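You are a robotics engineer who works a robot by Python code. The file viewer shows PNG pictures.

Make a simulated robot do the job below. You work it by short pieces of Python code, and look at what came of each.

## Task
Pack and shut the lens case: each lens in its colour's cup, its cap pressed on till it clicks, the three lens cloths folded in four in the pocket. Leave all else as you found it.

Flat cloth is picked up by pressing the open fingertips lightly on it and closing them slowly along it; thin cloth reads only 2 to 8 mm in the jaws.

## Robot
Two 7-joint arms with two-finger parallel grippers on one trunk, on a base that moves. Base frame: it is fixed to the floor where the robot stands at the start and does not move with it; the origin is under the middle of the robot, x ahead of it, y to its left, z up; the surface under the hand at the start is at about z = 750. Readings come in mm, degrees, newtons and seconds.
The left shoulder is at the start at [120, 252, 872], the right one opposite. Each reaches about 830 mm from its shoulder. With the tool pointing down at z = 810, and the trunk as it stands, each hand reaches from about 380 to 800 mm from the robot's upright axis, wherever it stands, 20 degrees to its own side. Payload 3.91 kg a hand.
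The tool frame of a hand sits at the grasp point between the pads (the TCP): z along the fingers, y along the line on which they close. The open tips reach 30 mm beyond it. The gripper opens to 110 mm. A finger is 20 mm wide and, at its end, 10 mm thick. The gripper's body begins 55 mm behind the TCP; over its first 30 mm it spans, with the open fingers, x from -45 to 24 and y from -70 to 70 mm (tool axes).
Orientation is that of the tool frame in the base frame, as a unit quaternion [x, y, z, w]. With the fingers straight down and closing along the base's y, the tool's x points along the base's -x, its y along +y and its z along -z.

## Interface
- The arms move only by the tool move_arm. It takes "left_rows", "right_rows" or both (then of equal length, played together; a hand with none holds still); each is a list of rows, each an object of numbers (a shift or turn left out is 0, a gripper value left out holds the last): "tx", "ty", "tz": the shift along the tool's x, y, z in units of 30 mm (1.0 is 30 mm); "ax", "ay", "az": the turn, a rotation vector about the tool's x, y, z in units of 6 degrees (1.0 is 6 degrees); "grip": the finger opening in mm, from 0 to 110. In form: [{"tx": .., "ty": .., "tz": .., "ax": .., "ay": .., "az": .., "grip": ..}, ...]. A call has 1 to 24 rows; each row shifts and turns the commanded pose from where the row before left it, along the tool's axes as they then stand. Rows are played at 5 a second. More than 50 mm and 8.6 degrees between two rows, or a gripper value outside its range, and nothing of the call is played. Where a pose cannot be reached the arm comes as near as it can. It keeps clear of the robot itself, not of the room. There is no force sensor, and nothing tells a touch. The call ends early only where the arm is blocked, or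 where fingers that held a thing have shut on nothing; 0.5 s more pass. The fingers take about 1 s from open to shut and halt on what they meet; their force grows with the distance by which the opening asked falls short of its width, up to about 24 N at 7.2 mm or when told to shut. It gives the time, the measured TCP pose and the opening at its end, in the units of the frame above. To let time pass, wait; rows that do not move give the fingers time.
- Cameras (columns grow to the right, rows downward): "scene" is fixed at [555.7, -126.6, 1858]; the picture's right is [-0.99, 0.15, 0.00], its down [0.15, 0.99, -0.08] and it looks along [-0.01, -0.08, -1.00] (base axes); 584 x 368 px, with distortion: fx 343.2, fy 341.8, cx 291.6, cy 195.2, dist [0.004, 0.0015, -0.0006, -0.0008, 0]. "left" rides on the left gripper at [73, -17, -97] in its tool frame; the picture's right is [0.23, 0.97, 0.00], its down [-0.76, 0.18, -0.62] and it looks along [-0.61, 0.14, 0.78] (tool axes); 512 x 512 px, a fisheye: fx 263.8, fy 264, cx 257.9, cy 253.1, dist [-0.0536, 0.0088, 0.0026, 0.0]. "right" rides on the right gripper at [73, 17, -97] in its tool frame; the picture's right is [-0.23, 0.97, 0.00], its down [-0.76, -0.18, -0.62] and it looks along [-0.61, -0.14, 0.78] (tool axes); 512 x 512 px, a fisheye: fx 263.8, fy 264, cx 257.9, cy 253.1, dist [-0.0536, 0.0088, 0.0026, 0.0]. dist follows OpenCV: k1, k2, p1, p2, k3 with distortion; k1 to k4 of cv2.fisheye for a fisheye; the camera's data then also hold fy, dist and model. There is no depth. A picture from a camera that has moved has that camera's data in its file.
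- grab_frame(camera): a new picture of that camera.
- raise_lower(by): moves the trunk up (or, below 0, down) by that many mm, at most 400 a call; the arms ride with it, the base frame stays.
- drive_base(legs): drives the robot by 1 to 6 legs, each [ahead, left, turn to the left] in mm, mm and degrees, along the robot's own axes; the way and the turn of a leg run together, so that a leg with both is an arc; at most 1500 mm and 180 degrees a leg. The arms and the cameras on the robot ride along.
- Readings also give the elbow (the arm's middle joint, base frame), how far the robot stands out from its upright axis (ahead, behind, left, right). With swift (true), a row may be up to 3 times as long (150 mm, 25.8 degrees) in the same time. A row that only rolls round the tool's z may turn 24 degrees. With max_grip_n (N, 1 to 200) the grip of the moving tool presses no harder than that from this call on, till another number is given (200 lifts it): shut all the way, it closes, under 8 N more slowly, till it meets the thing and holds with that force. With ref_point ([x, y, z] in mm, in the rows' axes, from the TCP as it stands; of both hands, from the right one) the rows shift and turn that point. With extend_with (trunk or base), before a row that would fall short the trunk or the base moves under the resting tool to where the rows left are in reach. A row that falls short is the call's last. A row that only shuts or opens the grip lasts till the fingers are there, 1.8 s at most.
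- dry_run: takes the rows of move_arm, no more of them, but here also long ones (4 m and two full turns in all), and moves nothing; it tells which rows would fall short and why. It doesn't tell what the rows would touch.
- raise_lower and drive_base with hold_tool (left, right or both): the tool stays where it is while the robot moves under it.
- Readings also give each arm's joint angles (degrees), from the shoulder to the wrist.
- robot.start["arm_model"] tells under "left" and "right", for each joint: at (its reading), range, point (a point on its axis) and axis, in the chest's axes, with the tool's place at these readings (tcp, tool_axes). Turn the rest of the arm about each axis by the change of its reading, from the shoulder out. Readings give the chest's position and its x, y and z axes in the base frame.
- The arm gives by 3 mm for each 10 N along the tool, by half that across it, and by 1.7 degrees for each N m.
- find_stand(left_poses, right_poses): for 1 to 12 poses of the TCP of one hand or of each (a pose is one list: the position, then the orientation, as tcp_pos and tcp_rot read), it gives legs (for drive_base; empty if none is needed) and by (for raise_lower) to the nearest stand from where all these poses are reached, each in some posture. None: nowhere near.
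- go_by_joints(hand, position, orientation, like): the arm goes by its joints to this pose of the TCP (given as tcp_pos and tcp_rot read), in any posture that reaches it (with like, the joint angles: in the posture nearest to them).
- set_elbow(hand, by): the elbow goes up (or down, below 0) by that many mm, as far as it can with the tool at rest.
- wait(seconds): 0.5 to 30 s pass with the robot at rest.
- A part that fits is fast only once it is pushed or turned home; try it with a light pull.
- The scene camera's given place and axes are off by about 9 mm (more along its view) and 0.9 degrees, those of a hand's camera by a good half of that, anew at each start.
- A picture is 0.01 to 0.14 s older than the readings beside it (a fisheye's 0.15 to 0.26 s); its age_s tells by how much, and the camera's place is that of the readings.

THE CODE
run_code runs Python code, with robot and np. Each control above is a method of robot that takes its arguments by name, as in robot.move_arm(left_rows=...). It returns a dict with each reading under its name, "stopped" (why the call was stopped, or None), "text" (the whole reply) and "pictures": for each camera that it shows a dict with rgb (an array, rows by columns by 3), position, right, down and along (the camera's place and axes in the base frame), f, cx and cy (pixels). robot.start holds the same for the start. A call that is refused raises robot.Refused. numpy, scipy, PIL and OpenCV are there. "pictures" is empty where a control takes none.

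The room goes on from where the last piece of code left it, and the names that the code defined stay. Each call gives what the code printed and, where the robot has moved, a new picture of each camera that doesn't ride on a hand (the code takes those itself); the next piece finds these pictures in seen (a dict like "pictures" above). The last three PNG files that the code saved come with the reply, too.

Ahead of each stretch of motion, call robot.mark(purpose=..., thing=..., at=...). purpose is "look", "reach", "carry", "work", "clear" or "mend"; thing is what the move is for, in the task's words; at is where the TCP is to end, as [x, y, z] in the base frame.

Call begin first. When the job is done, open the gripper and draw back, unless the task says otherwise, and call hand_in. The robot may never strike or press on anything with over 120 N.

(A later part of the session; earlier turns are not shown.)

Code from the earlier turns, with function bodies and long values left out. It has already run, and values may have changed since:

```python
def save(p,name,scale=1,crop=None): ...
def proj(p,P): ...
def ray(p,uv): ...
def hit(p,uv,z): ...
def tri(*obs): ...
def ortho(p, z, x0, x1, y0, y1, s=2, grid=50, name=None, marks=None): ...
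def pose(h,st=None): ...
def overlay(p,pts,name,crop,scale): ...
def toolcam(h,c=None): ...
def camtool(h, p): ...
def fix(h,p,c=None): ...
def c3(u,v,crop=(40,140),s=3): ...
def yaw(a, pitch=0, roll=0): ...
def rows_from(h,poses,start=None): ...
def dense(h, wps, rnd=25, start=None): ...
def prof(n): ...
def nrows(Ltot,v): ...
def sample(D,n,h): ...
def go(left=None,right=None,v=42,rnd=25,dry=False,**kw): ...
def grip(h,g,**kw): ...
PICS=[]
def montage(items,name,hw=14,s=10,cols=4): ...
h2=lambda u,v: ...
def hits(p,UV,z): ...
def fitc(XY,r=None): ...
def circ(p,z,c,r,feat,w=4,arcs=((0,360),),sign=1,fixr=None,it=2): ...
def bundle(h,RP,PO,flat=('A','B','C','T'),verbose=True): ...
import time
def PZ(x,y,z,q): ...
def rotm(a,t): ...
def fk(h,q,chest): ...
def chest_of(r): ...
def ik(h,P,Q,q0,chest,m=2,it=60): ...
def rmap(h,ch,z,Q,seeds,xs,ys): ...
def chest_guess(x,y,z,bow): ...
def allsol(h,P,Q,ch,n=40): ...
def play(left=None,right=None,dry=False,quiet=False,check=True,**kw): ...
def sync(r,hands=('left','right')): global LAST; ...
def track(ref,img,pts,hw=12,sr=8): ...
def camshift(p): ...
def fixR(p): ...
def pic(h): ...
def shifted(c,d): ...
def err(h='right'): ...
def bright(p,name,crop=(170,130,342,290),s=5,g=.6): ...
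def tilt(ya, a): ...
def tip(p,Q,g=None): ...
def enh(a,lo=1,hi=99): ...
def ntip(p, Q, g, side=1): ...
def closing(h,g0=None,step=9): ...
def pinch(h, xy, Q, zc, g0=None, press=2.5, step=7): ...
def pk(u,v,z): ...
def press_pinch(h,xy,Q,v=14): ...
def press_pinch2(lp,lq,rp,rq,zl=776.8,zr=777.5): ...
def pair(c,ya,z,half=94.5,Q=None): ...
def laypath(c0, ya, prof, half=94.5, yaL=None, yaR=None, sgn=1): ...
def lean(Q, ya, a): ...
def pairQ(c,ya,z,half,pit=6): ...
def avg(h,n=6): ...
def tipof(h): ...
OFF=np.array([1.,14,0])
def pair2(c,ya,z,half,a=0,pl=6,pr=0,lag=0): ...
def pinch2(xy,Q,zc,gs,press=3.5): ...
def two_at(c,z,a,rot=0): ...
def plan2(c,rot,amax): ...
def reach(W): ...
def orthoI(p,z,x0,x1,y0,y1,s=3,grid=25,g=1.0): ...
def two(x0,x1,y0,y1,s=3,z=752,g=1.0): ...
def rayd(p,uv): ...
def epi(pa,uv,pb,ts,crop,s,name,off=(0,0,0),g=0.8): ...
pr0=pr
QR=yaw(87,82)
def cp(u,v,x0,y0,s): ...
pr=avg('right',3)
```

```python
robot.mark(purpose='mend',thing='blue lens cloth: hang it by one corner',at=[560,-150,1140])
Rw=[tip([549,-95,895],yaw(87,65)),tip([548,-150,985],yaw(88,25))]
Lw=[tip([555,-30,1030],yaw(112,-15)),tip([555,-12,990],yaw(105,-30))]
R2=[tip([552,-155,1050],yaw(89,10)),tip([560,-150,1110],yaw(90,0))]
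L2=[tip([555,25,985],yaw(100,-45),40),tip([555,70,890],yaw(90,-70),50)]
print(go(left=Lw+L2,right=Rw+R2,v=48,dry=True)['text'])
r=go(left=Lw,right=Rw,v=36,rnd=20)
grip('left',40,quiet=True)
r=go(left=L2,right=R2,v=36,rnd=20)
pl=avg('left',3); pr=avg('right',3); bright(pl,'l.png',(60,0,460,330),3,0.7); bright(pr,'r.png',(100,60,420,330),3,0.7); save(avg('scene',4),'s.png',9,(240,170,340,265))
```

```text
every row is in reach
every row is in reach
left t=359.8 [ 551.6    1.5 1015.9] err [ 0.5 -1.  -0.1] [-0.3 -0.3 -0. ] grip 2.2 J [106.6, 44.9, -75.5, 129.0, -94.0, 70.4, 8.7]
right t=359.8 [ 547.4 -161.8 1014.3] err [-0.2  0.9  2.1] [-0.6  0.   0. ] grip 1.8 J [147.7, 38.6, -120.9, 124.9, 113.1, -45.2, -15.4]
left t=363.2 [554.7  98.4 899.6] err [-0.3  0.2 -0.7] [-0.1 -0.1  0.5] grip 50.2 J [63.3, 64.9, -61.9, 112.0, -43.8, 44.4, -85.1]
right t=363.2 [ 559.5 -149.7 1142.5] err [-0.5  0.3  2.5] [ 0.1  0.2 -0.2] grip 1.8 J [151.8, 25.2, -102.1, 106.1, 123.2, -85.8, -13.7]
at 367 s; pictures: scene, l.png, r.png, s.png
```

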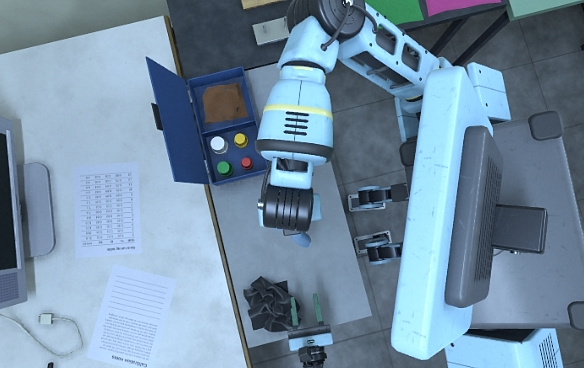

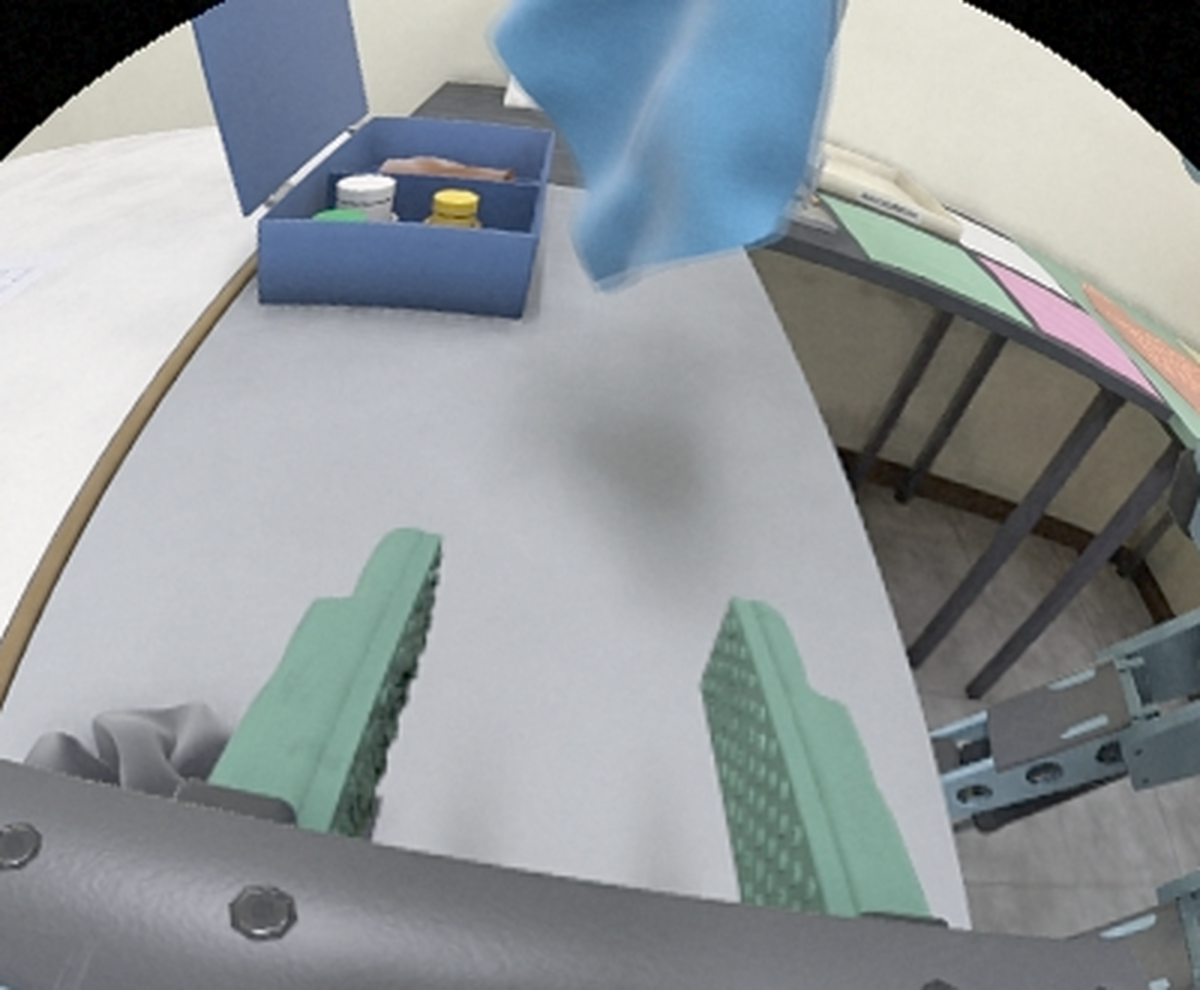

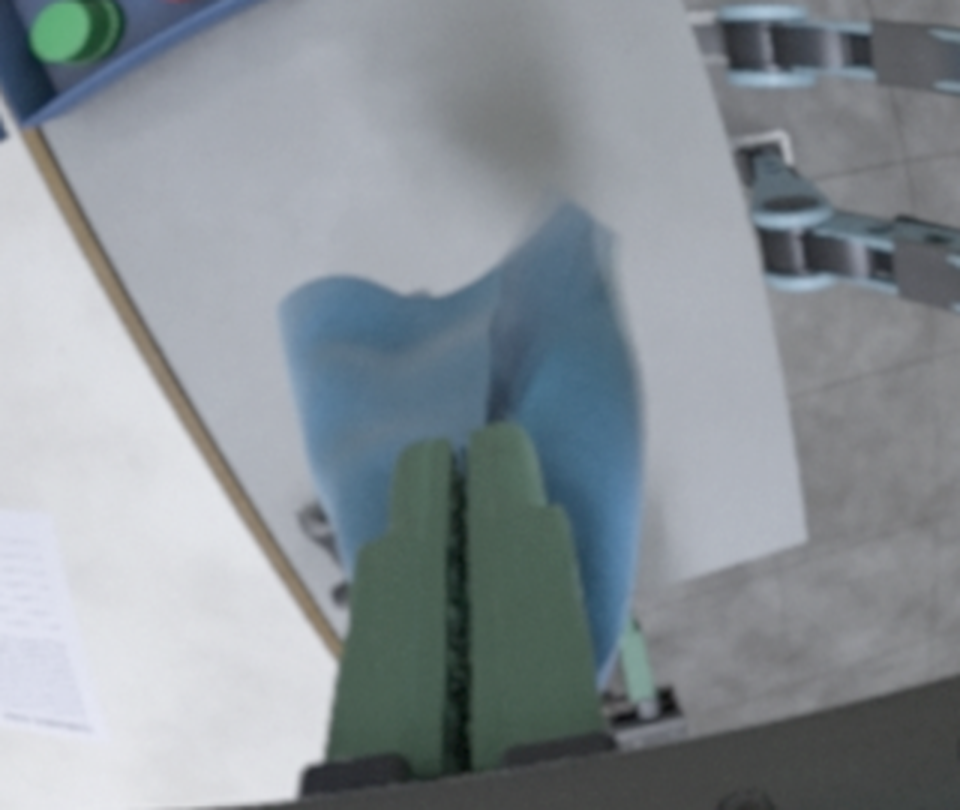

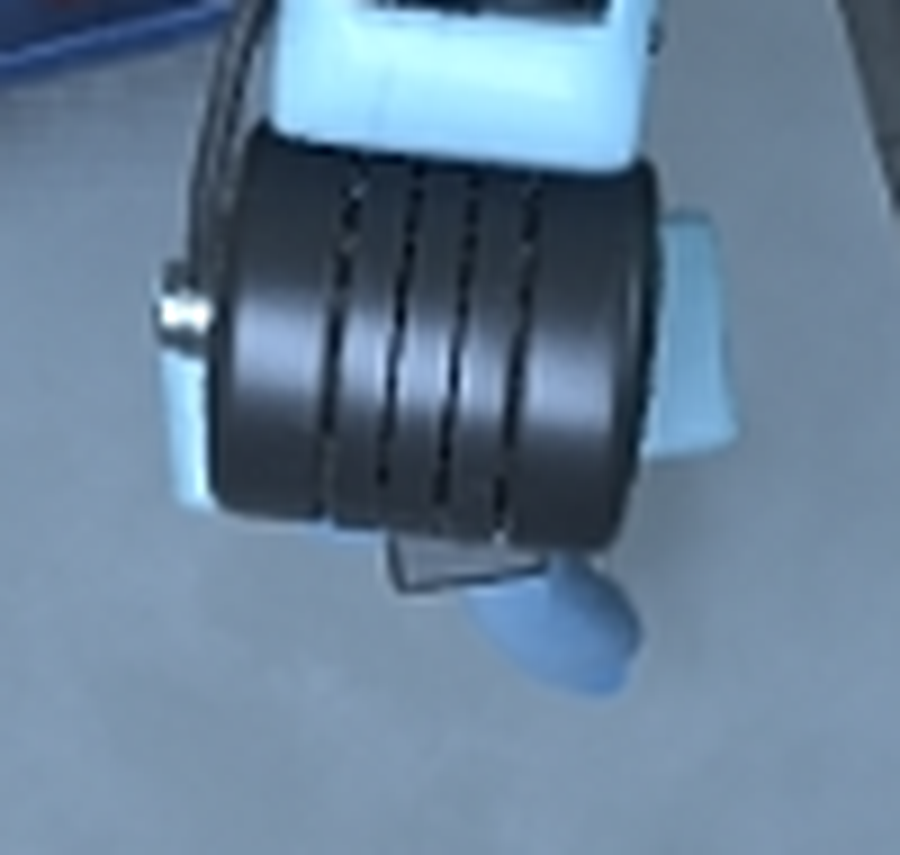

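```python
pl=avg('left',2); pr=avg('right',2); ps=avg('scene',3)
bright(pl,'l.png',(190,0,370,130),6,0.8); bright(pr,'r.png',(170,100,340,300),5,0.7)
for uv in [(261,96),(225,12),(318,78)]:
    d=ray(pl,uv); print(uv,[(pl['position']+d*(y-pl['position'][1])/d[1]).round() for y in (-100,-140,-180)])
```

```text
(261, 96) [array([ 561., -100.,  876.]), array([ 560., -140.,  858.]), array([ 560., -180.,  841.])]
(225, 12) [array([ 615., -100.,  965.]), array([ 622., -140.,  961.]), array([ 630., -180.,  957.])]
(318, 78) [array([ 511., -100.,  915.]), array([ 503., -140.,  904.]), array([ 495., -180.,  892.])]
at 367 s; pictures: l.png, r.png
```

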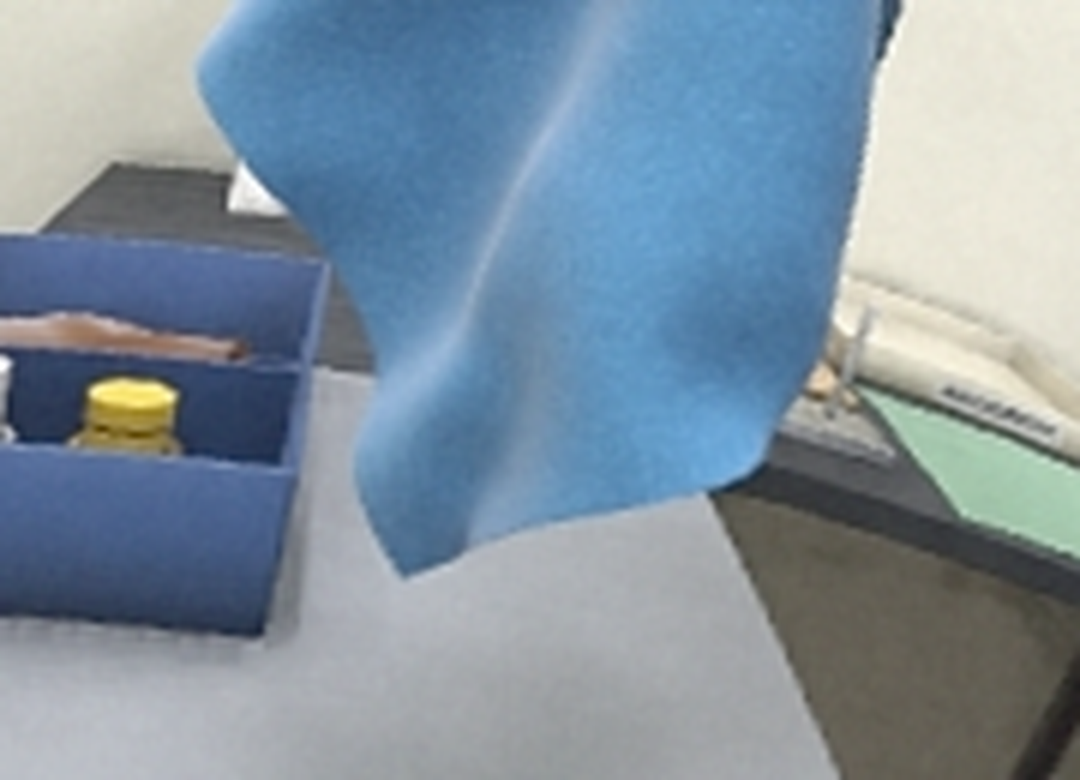

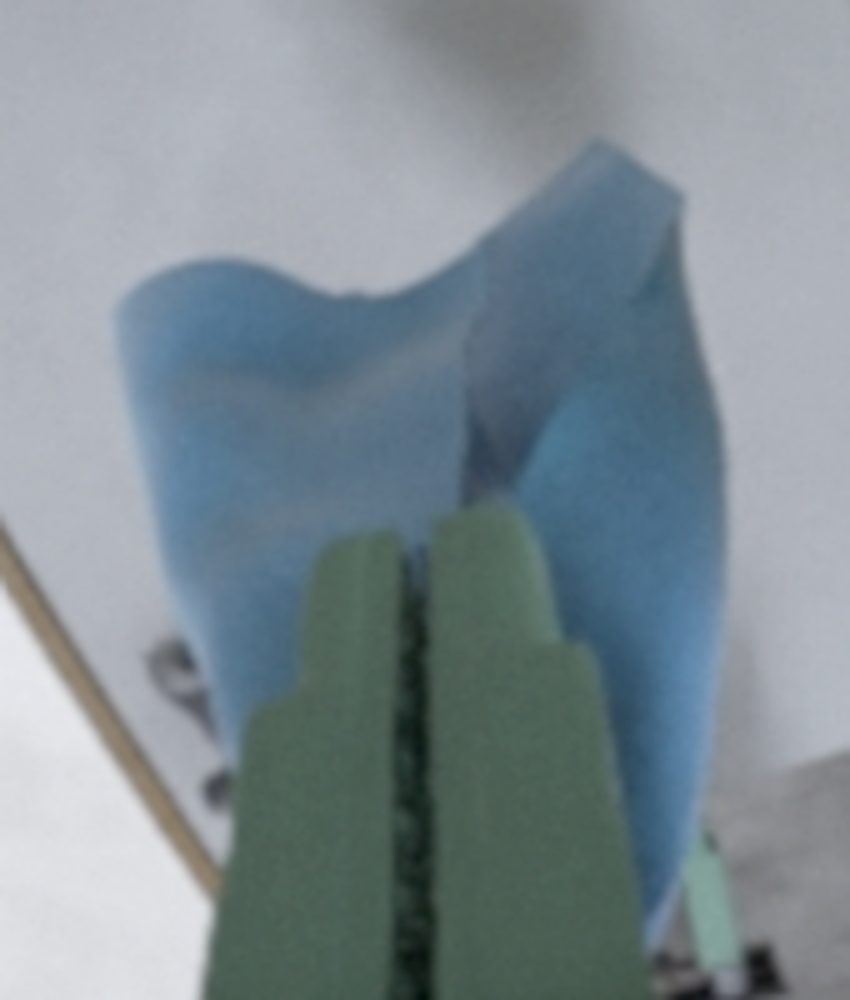

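```python
robot.mark(purpose='mend',thing='blue lens cloth: turn a side corner toward the left hand',at=[560,-150,1140])
pr0=pr
r=go(right=[tip([560,-150,1110],yaw(25)),tip([560,-150,1110],yaw(-45))],left=[tip([550,50,925],yaw(90,-76),50),tip([545,20,950],yaw(90,-80),50)],v=48,rnd=20)
time.sleep(2.5)
pl=avg('left',1); pr=avg('right',1); ps=avg('scene',1)
bright(pl,'l.png',(150,0,400,230),4.5,0.8); bright(pr,'r.png',(170,100,340,300),5,0.7)
```

```text
left t=371.4 [545.1  49.7 954.6] err [ 0.1  0.2 -0.6] [-0.  -0.   0.1] grip 50.2 J [62.9, 61.4, -58.4, 118.0, -39.0, 39.5, -83.3]
right t=371.4 [ 559.8 -149.7 1142.6] err [-0.2  0.3  2.6] [ 0.  0. -0.] grip 1.8 J [153.0, 24.9, -103.2, 106.1, 123.9, -85.1, 120.6]
at 372 s; pictures: scene, l.png, r.png
```

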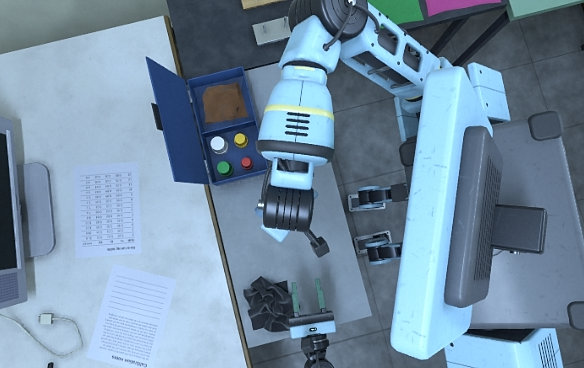

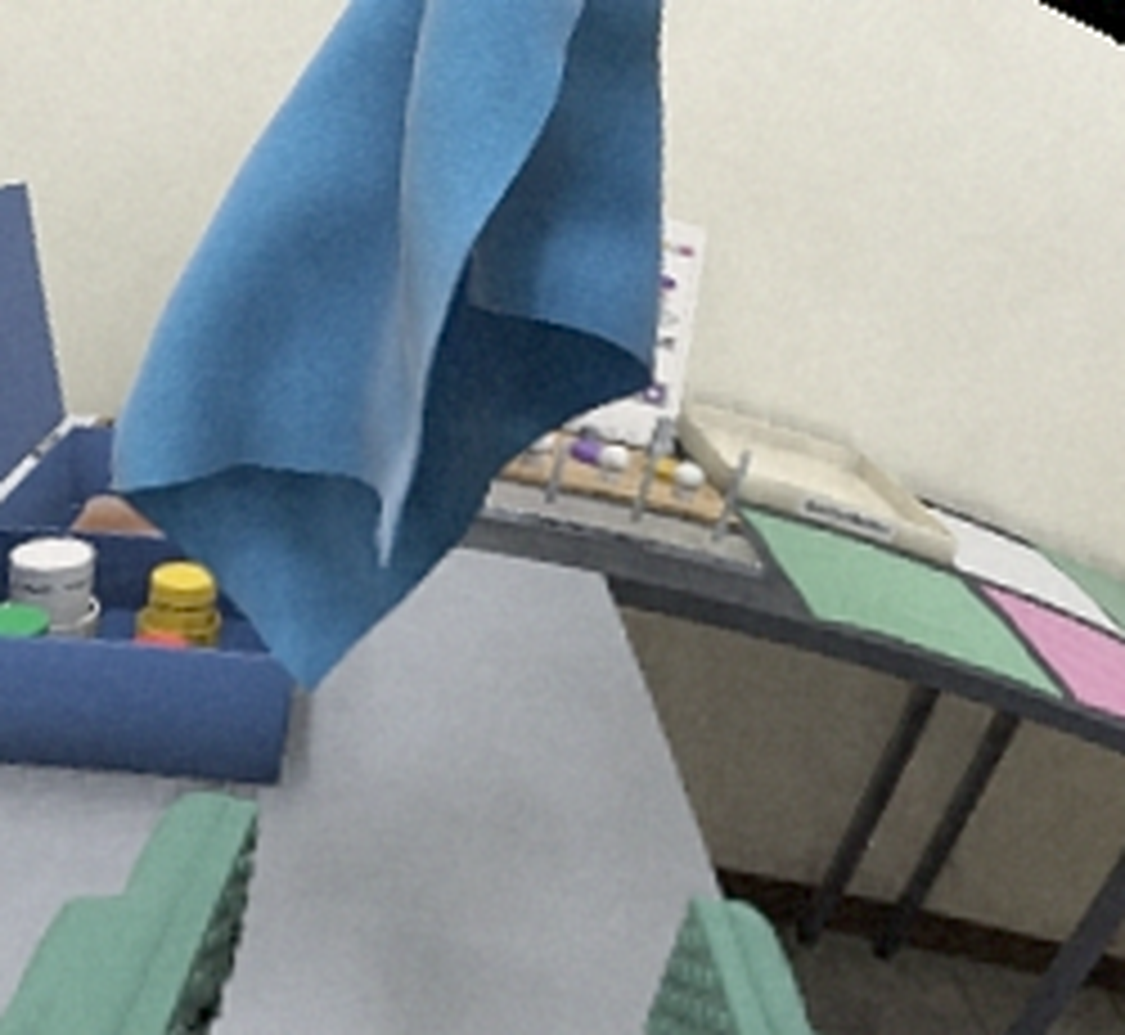

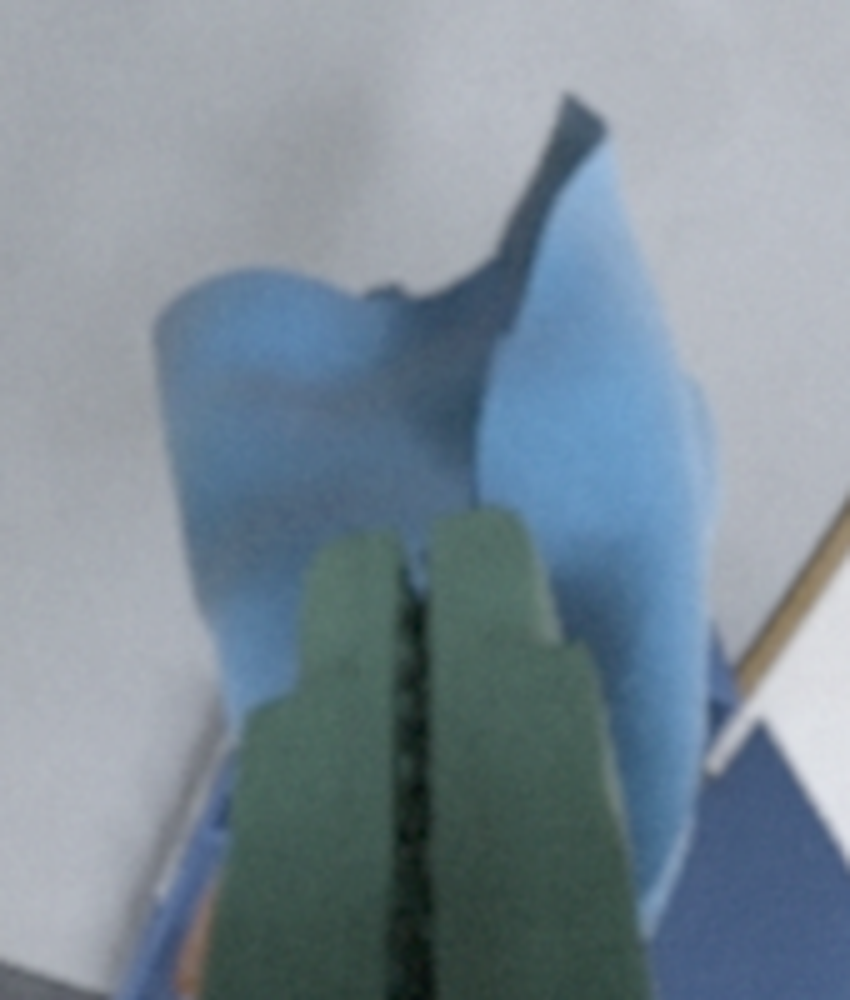

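```python
prL=dict(pr); prL['position']=pr['position']-OFF
for nm,a,b in [('A',(385,568),(567,93)),('bottom',(312,692),(395,287)),('nearpleat',(655,380),(158,330)),('farpleat',(113,485),(700,390)),('Akink',(378,483),(608,130))]:
    print(nm,tri((pl,cp(*a,150,0,4.5)),(prL,cp(*b,170,100,5))))
```

```text
A (array([ 568.4, -123.9,  934.3]), [array([0.1, 0. ]), array([0.1, 0.1])])
bottom (array([ 579.8, -209.6,  851.5]), [array([4.9, 1.4]), array([4.2, 2.5])])
nearpleat (array([ 514.3, -204.8,  980.4]), [array([-1.7, -0.6]), array([-1.7, -1.2])])
farpleat (array([ 644. , -169.3,  928.5]), [array([2.6, 1. ]), array([2.4, 1.3])])
Akink (array([ 575.4, -124.4,  954.9]), [array([-1.2, -0.5]), array([-1. , -0.7])])
at 372 s; pictures: none, as the robot has not moved
```

```python
QL=yaw(90,-80)
robot.mark(purpose='mend',thing='blue lens cloth: take the neighbouring corner',at=[569,-116,947])
r=go(left=[tip([566,-80,950],QL,38),tip([569,-146,943],QL,38)],v=26,rnd=12)
pl=avg('left',1); bright(pl,'l0.png',(130,60,390,300),4,0.8)
grip('left',0)
pl=avg('left',1); bright(pl,'l.png',(130,60,390,300),4,0.8)
```

```text
left t=374.3 [ 569.4 -115.9  946.9] err [ 0.4  0.6 -1.3] [-0.  -0.   0.1] grip 38.1 J [80.2, 36.8, -78.6, 110.3, -56.9, 21.5, -64.2]
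left t=375.7 [ 569.5 -115.8  947.3] err [ 0.5  0.7 -0.9] [-0.  -0.   0.1] grip 1.8 J [80.2, 36.8, -78.6, 110.3, -56.9, 21.5, -64.2]
at 376 s; pictures: scene, l0.png, l.png
```

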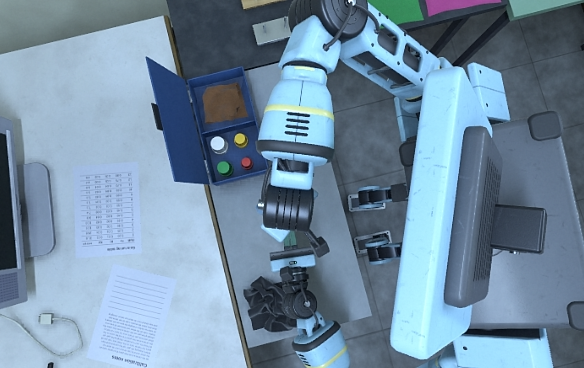

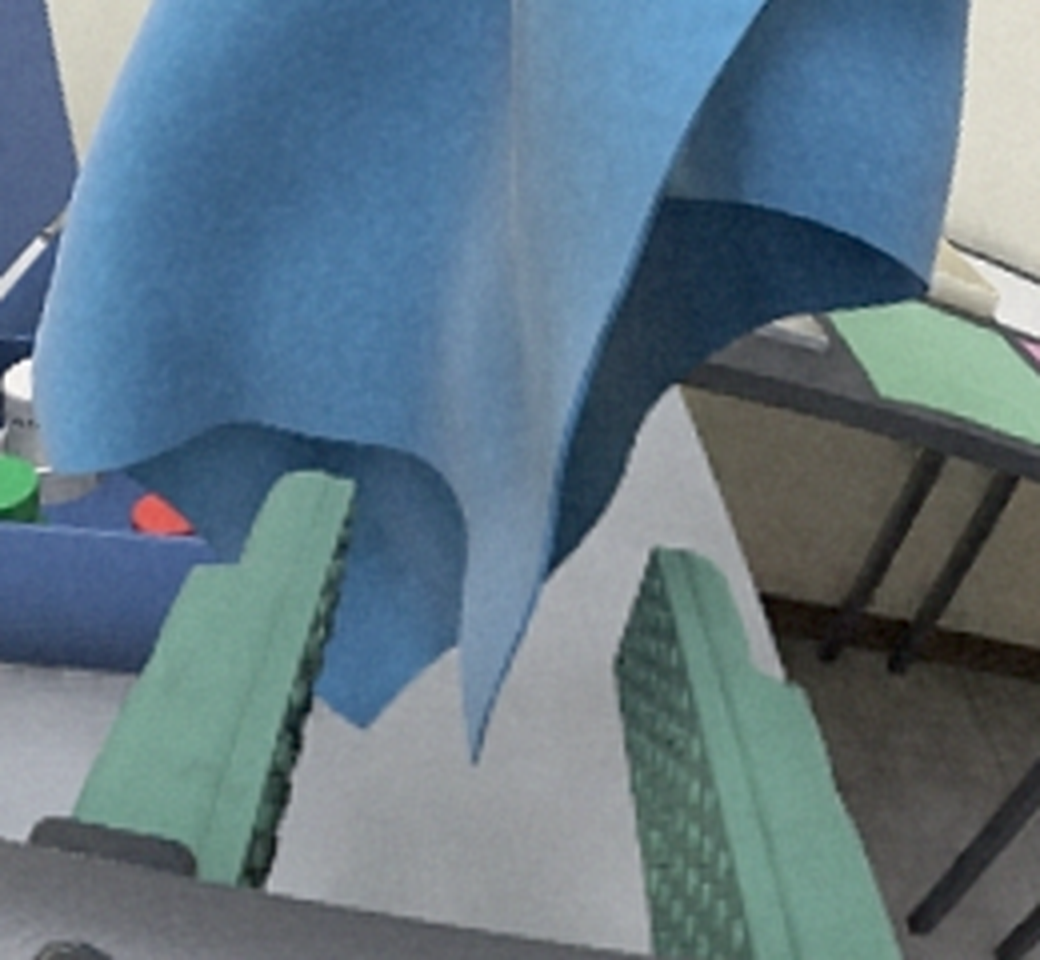

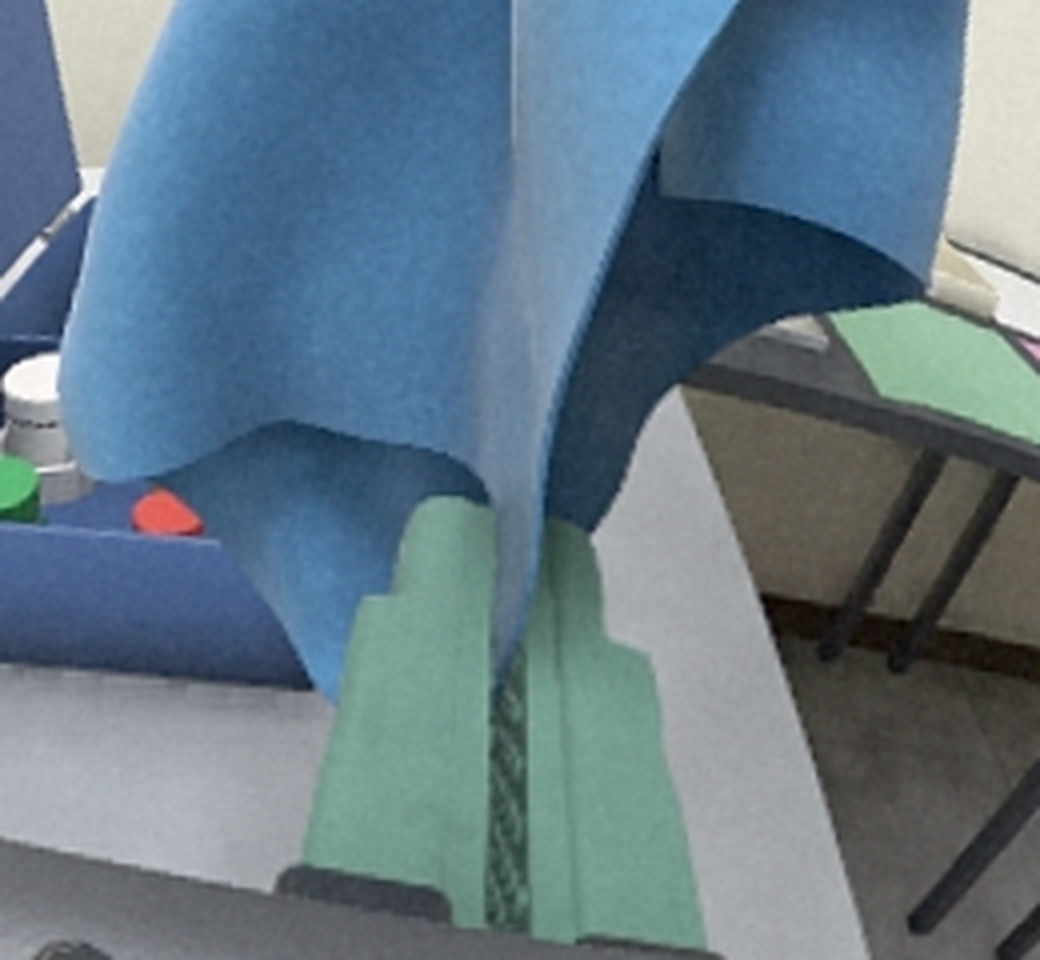

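```python
p0=robot.start['pictures']['scene']; ortho(p0,752,350,800,-700,250,1.3,50,'o.png')
for i,(h,p,r) in enumerate(PICS):
    if 118<r['t']<180: print(i,h,r['t'],r[h+'_tcp_pos'],r[h+'_grip_width'])
```

```text
53 right 120.0 [466.2, -259.9, 781.3] 3.3
54 left 120.0 [437.3, -57.0, 782.1] 6.8
55 right 121.0 [476.6, -258.5, 802.4] 0.0
56 left 121.0 [447.4, -53.3, 804.5] 2.0
57 right 122.5 [463.1, -244.8, 781.3] 42.2
58 right 129.3 [464.0, -244.3, 781.2] 3.7
59 right 131.0 [511.7, -242.6, 846.5] 2.2
60 left 131.0 [489.9, -50.2, 846.7] 2.0
61 right 134.1 [637.1, -242.4, 790.9] 2.2
62 left 134.1 [624.4, -40.2, 791.7] 2.0
63 right 134.8 [635.4, -243.9, 796.4] 35.9
64 left 134.8 [621.8, -39.9, 796.3] 35.6
65 right 138.2 [695.1, -235.0, 822.5] 57.0
66 left 138.2 [686.3, -37.2, 822.6] 55.7
67 right 141.5 [618.8, -183.4, 814.9] 88.0
68 right 143.0 [620.1, -182.7, 781.6] 88.0
69 right 144.5 [643.2, -180.9, 781.8] 88.0
70 right 147.9 [599.0, -240.0, 815.2] 44.2
71 left 147.9 [578.8, -50.4, 814.9] 43.8
72 right 155.9 [597.5, -240.1, 781.0] 2.2
73 left 155.9 [578.4, -56.3, 780.3] 8.4
74 right 158.4 [643.8, -238.4, 928.4] 2.2
75 left 158.4 [629.6, -52.0, 927.6] 2.4
76 right 162.8 [488.5, -251.0, 789.6] 2.2
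77 left 162.8 [470.8, -63.8, 789.4] 2.4
78 right 167.6 [537.6, -142.4, 835.9] 50.2
79 right 171.9 [540.2, -140.7, 781.7] 2.2
80 right 174.4 [540.9, -141.3, 925.6] 2.2
81 left 174.4 [559.2, 200.1, 900.2] 44.4
82 right 179.4 [736.8, -593.3, 917.0] 2.2
at 376 s; pictures: o.png
```

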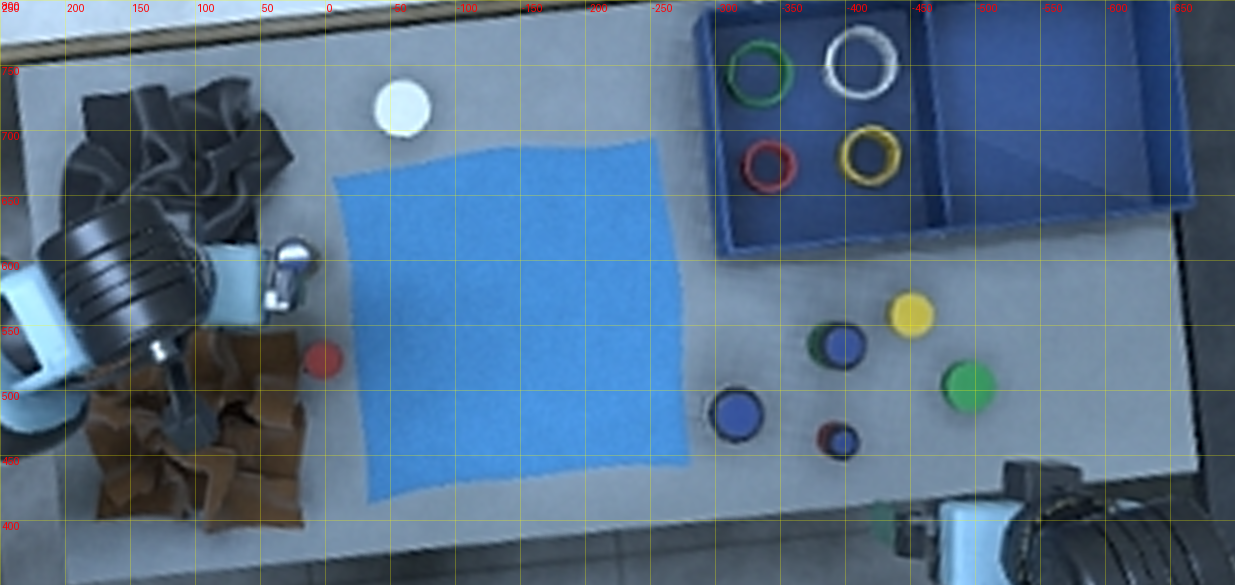

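```python
Lw=[tip([560,-75,965],yaw(90,-65)),tip([520,-42,1008],yaw(91,-30)),tip([452,-38,1025],yaw(92,-4))]
Rw=[tip([555,-180,1095],yaw(0)),tip([522,-222,1050],yaw(55)),tip([460,-234,1025],yaw(92,-8))]
def layflat(c0,ya,prof,half,sgn,pl=-4,pr=-8):
    nn=sgn*np.array([np.sin(np.radians(ya)),-np.cos(np.radians(ya))]); L=[];R=[]
    for d,z,a in prof:
        l,r=pair(np.array(c0)+d*nn,ya,z,half)
        L.append(tip(l-OFF,lean(yaw(ya,pl),ya,-sgn*a))); R.append(tip(r,lean(yaw(ya,pr),ya,-sgn*a)))
    return L,R
L2,R2=layflat((456,-129),92,[(-8,985,0),(14,950,2),(70,885,8),(140,820,14),(200,778,20),(246,763,24)],105,1)
print(go(left=Lw+L2,right=Rw+R2,v=60,dry=True)['text'] if 0 else reach(list(zip(Lw+L2,Rw+R2))))
robot.mark(purpose='mend',thing='blue lens cloth: spread it by two corners',at=[float(x) for x in Rw[-1][0]])
r=go(left=Lw,right=Rw,v=42,rnd=20)
time.sleep(1)
pl=avg('left',1); pr=avg('right',1)
bright(pl,'l.png',(60,0,460,330),2.5,0.8); bright(pr,'r.png',(60,0,460,330),2.5,0.7); save(avg('scene',2),'s.png',6,(260,160,380,290))
```

```text
every row is in reach
left t=381.3 [ 452.5  -37.2 1053.6] err [ 0.6 -1.3 -1.3] [ 0.4 -0.   0.1] grip 1.8 J [146.0, 22.1, -100.1, 129.3, -66.7, 70.6, 13.6]
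right t=381.3 [ 459.9 -230.  1056.6] err [ 0.  -0.2  1.9] [0.1 0.4 0. ] grip 1.8 J [135.9, 38.7, -91.3, 136.1, 110.8, -94.4, 4.6]
at 382 s; pictures: scene, l.png, r.png, s.png
```

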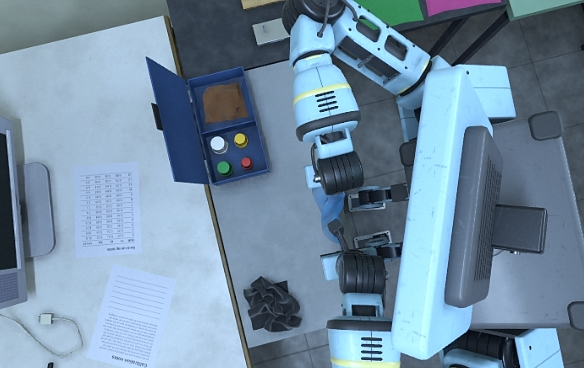

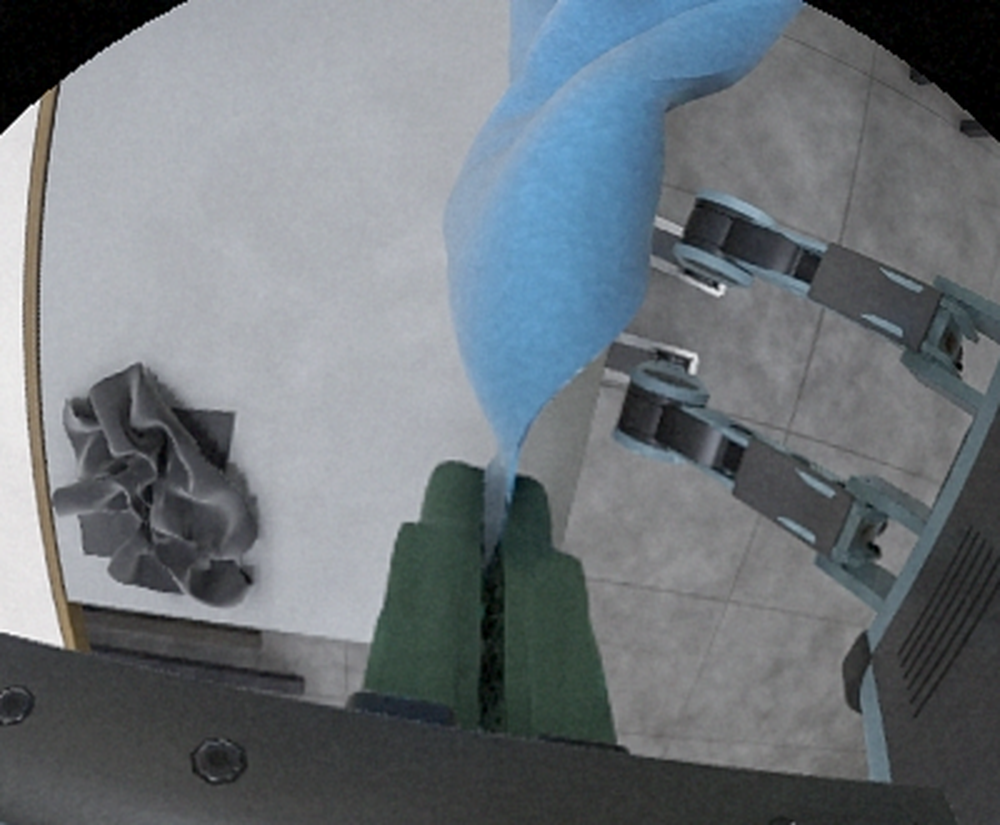

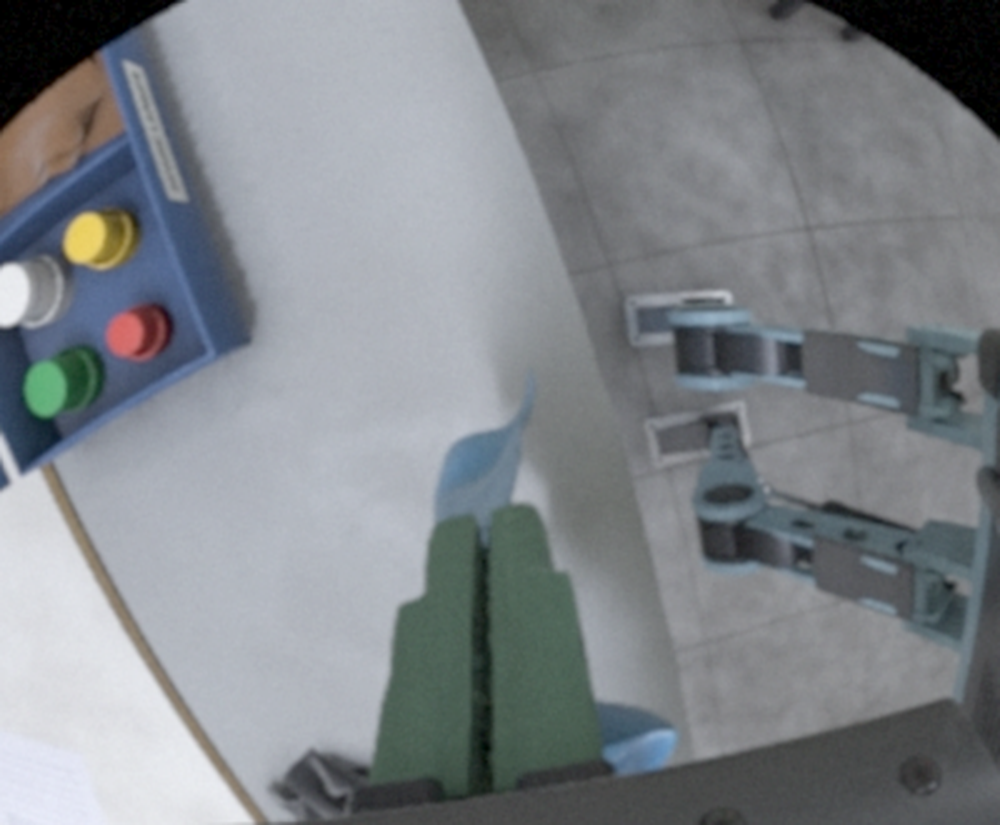

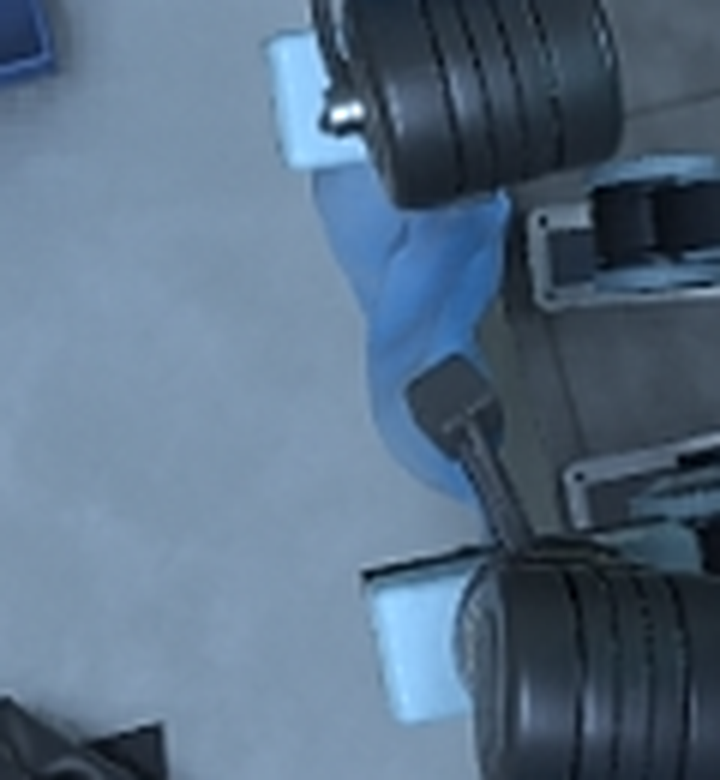

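```python
L1,R1=layflat((456,-129),92,[(-4,1015,0)],115,1)
r=go(left=L1,right=R1,v=10)
pl=avg('left',1); pr=avg('right',1)
bright(pl,'l.png',(150,0,420,300),3,0.8); bright(pr,'r.png',(150,100,400,330),3,0.7); save(avg('scene',2),'s.png',6,(260,160,380,290))
```

```text
left t=382.9 [ 447.8  -26.6 1044.3] err [ 0.9 -0.5 -0.6] [ 0.  -0.   0.1] grip 1.8 J [145.5, 23.7, -101.1, 131.9, -68.4, 69.7, 14.5]
right t=382.9 [ 456.2 -240.4 1047.5] err [ 0.3 -0.5  2.8] [0.2 0.3 0. ] grip 1.8 J [134.9, 40.9, -91.9, 138.2, 109.3, -94.1, 4.4]
at 383 s; pictures: scene, l.png, r.png, s.png
```

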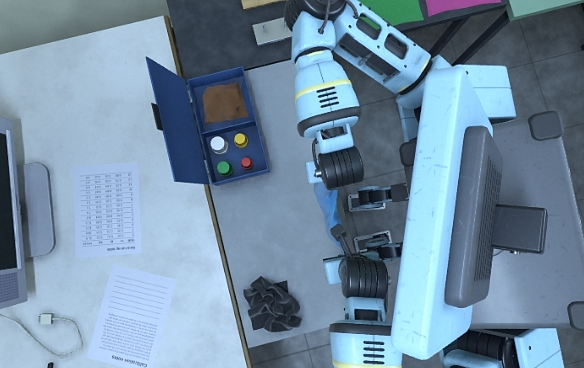

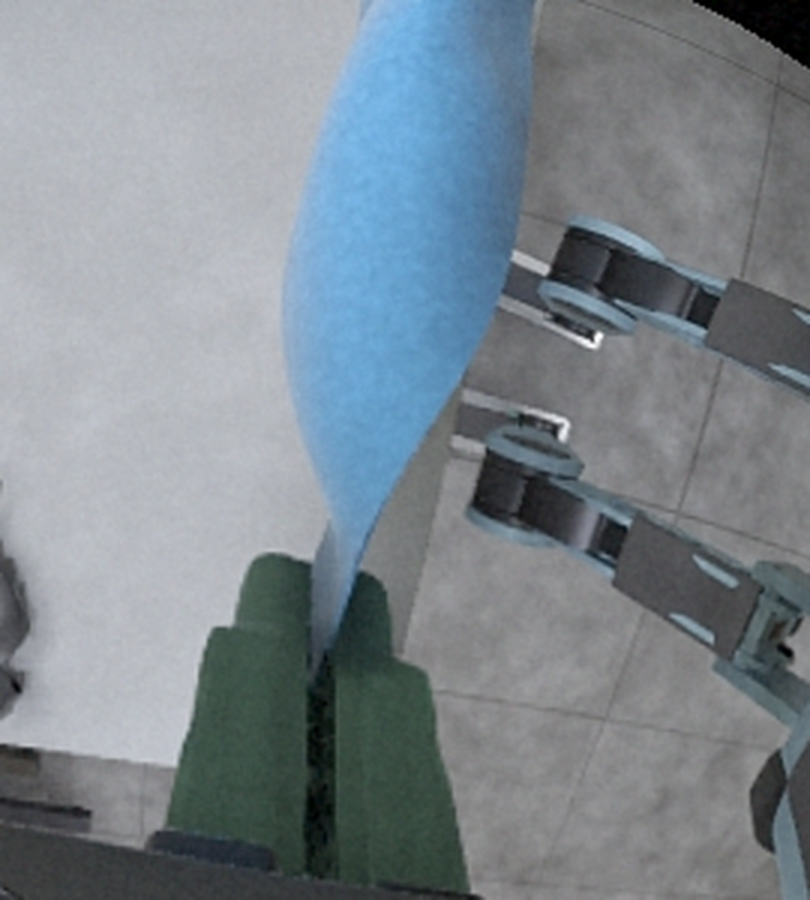

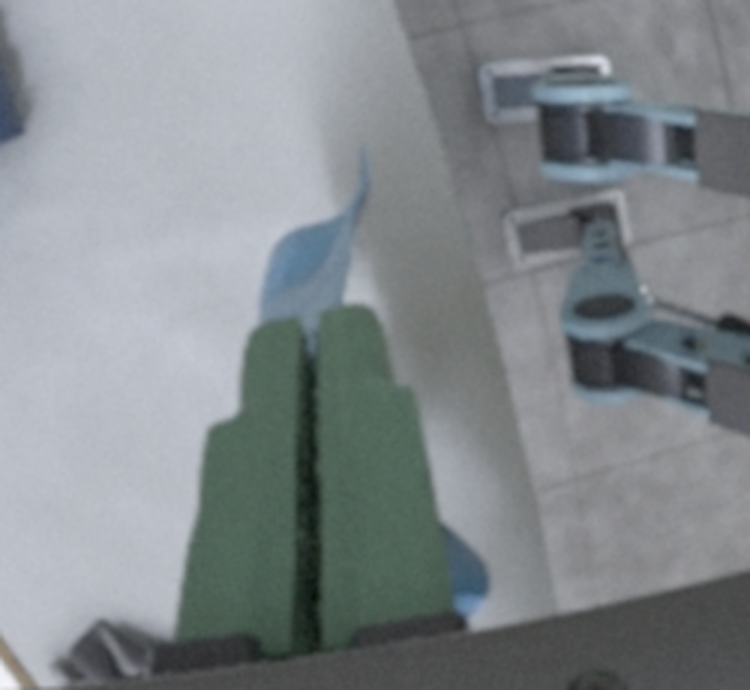

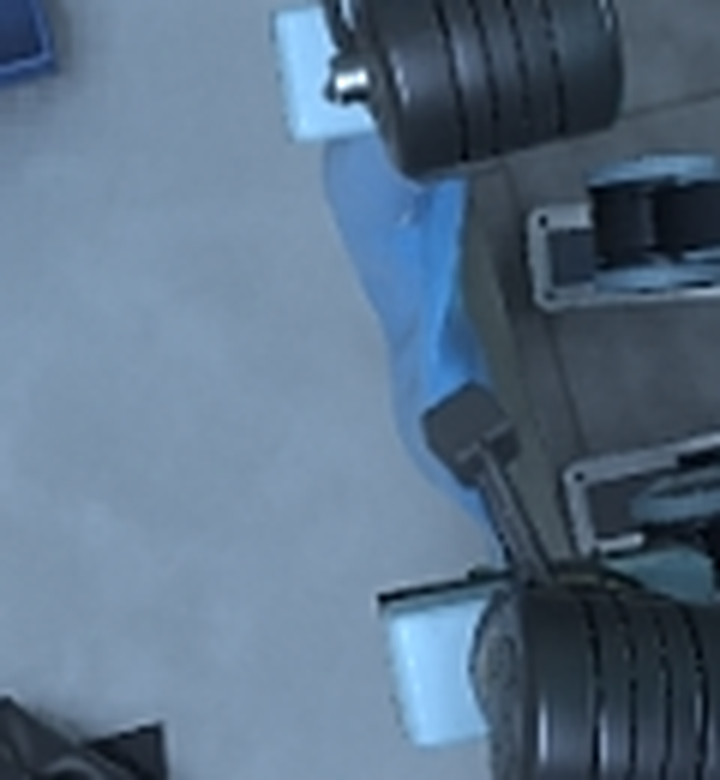

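```python
L2,R2=layflat((456,-132),92,[(-6,982,0),(16,948,2),(72,885,8),(142,820,14),(202,778,20),(250,764,26)],114,1,pl=-4,pr=-10)
robot.mark(purpose='mend',thing='blue lens cloth: lay it flat',at=[float(x) for x in R2[-1][0]])
r=go(left=L2,right=R2,v=26,rnd=20)
pl=avg('left',1); pr=avg('right',1)
bright(pl,'l.png',(100,0,512,330),2.4,0.8); bright(pr,'r.png',(100,60,512,330),2.4,0.7); ortho(avg('scene',2),752,400,800,-320,60,2.4,25,'o.png');
```

```text
Traceback (most recent call last):
  File "code154", line 3, in <module>
    r=go(left=L2,right=R2,v=26,rnd=20)
  File "code5", line 72, in go
    return play(**{h:sample(D,n,h) for h,D in Ds.items()},dry=dry,**kw)
  File "code16", line 13, in play
    if 'short' in t or 'every row' not in t: raise RuntimeError('DRY: '+t)
                                             ^^^^^^^^^^^^^^^^^^^^^^^^^^^^^
RuntimeError: DRY: left hand would fall short: row 17 (row 17: the arm is stretched; short by 3.0 mm and 0.0 degrees; the last pose is in reach with the trunk moved by -150.0 mm; with extend_with the robot looks for a place from which the rows are in reach)
at 383 s; pictures: scene
```

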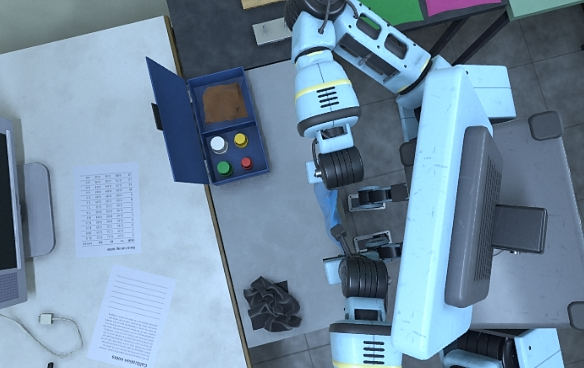

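```python
L2,R2=layflat((456,-132),92,[(-6,982,0),(16,948,2),(72,885,6),(142,820,10),(202,778,14),(246,762,16)],114,1,pl=-4,pr=-10)
robot.mark(purpose='mend',thing='blue lens cloth: lay it flat',at=[float(x) for x in R2[-1][0]])
r=go(left=L2,right=R2,v=26,rnd=20)
pl=avg('left',1); pr=avg('right',1)
bright(pl,'l.png',(100,0,512,330),2.4,0.8); bright(pr,'r.png',(100,60,512,330),2.4,0.7); ortho(avg('scene',2),752,400,800,-320,60,2.4,25,'o.png');
```

```text
left t=387.3 [705.1 -20.9 789.9] err [ 0.1  0.2 -0.9] [-0.1 -0.2 -0. ] grip 1.8 J [105.5, 4.6, -111.3, 49.6, -68.1, 75.3, -46.9]
right t=387.3 [ 712.1 -232.4  792.4] err [-1.7 -0.5  2. ] [0.1 0.  0. ] grip 1.8 J [103.7, 12.2, -105.7, 53.4, 94.3, -87.5, -51.6]
at 387 s; pictures: scene, l.png, r.png, o.png
```

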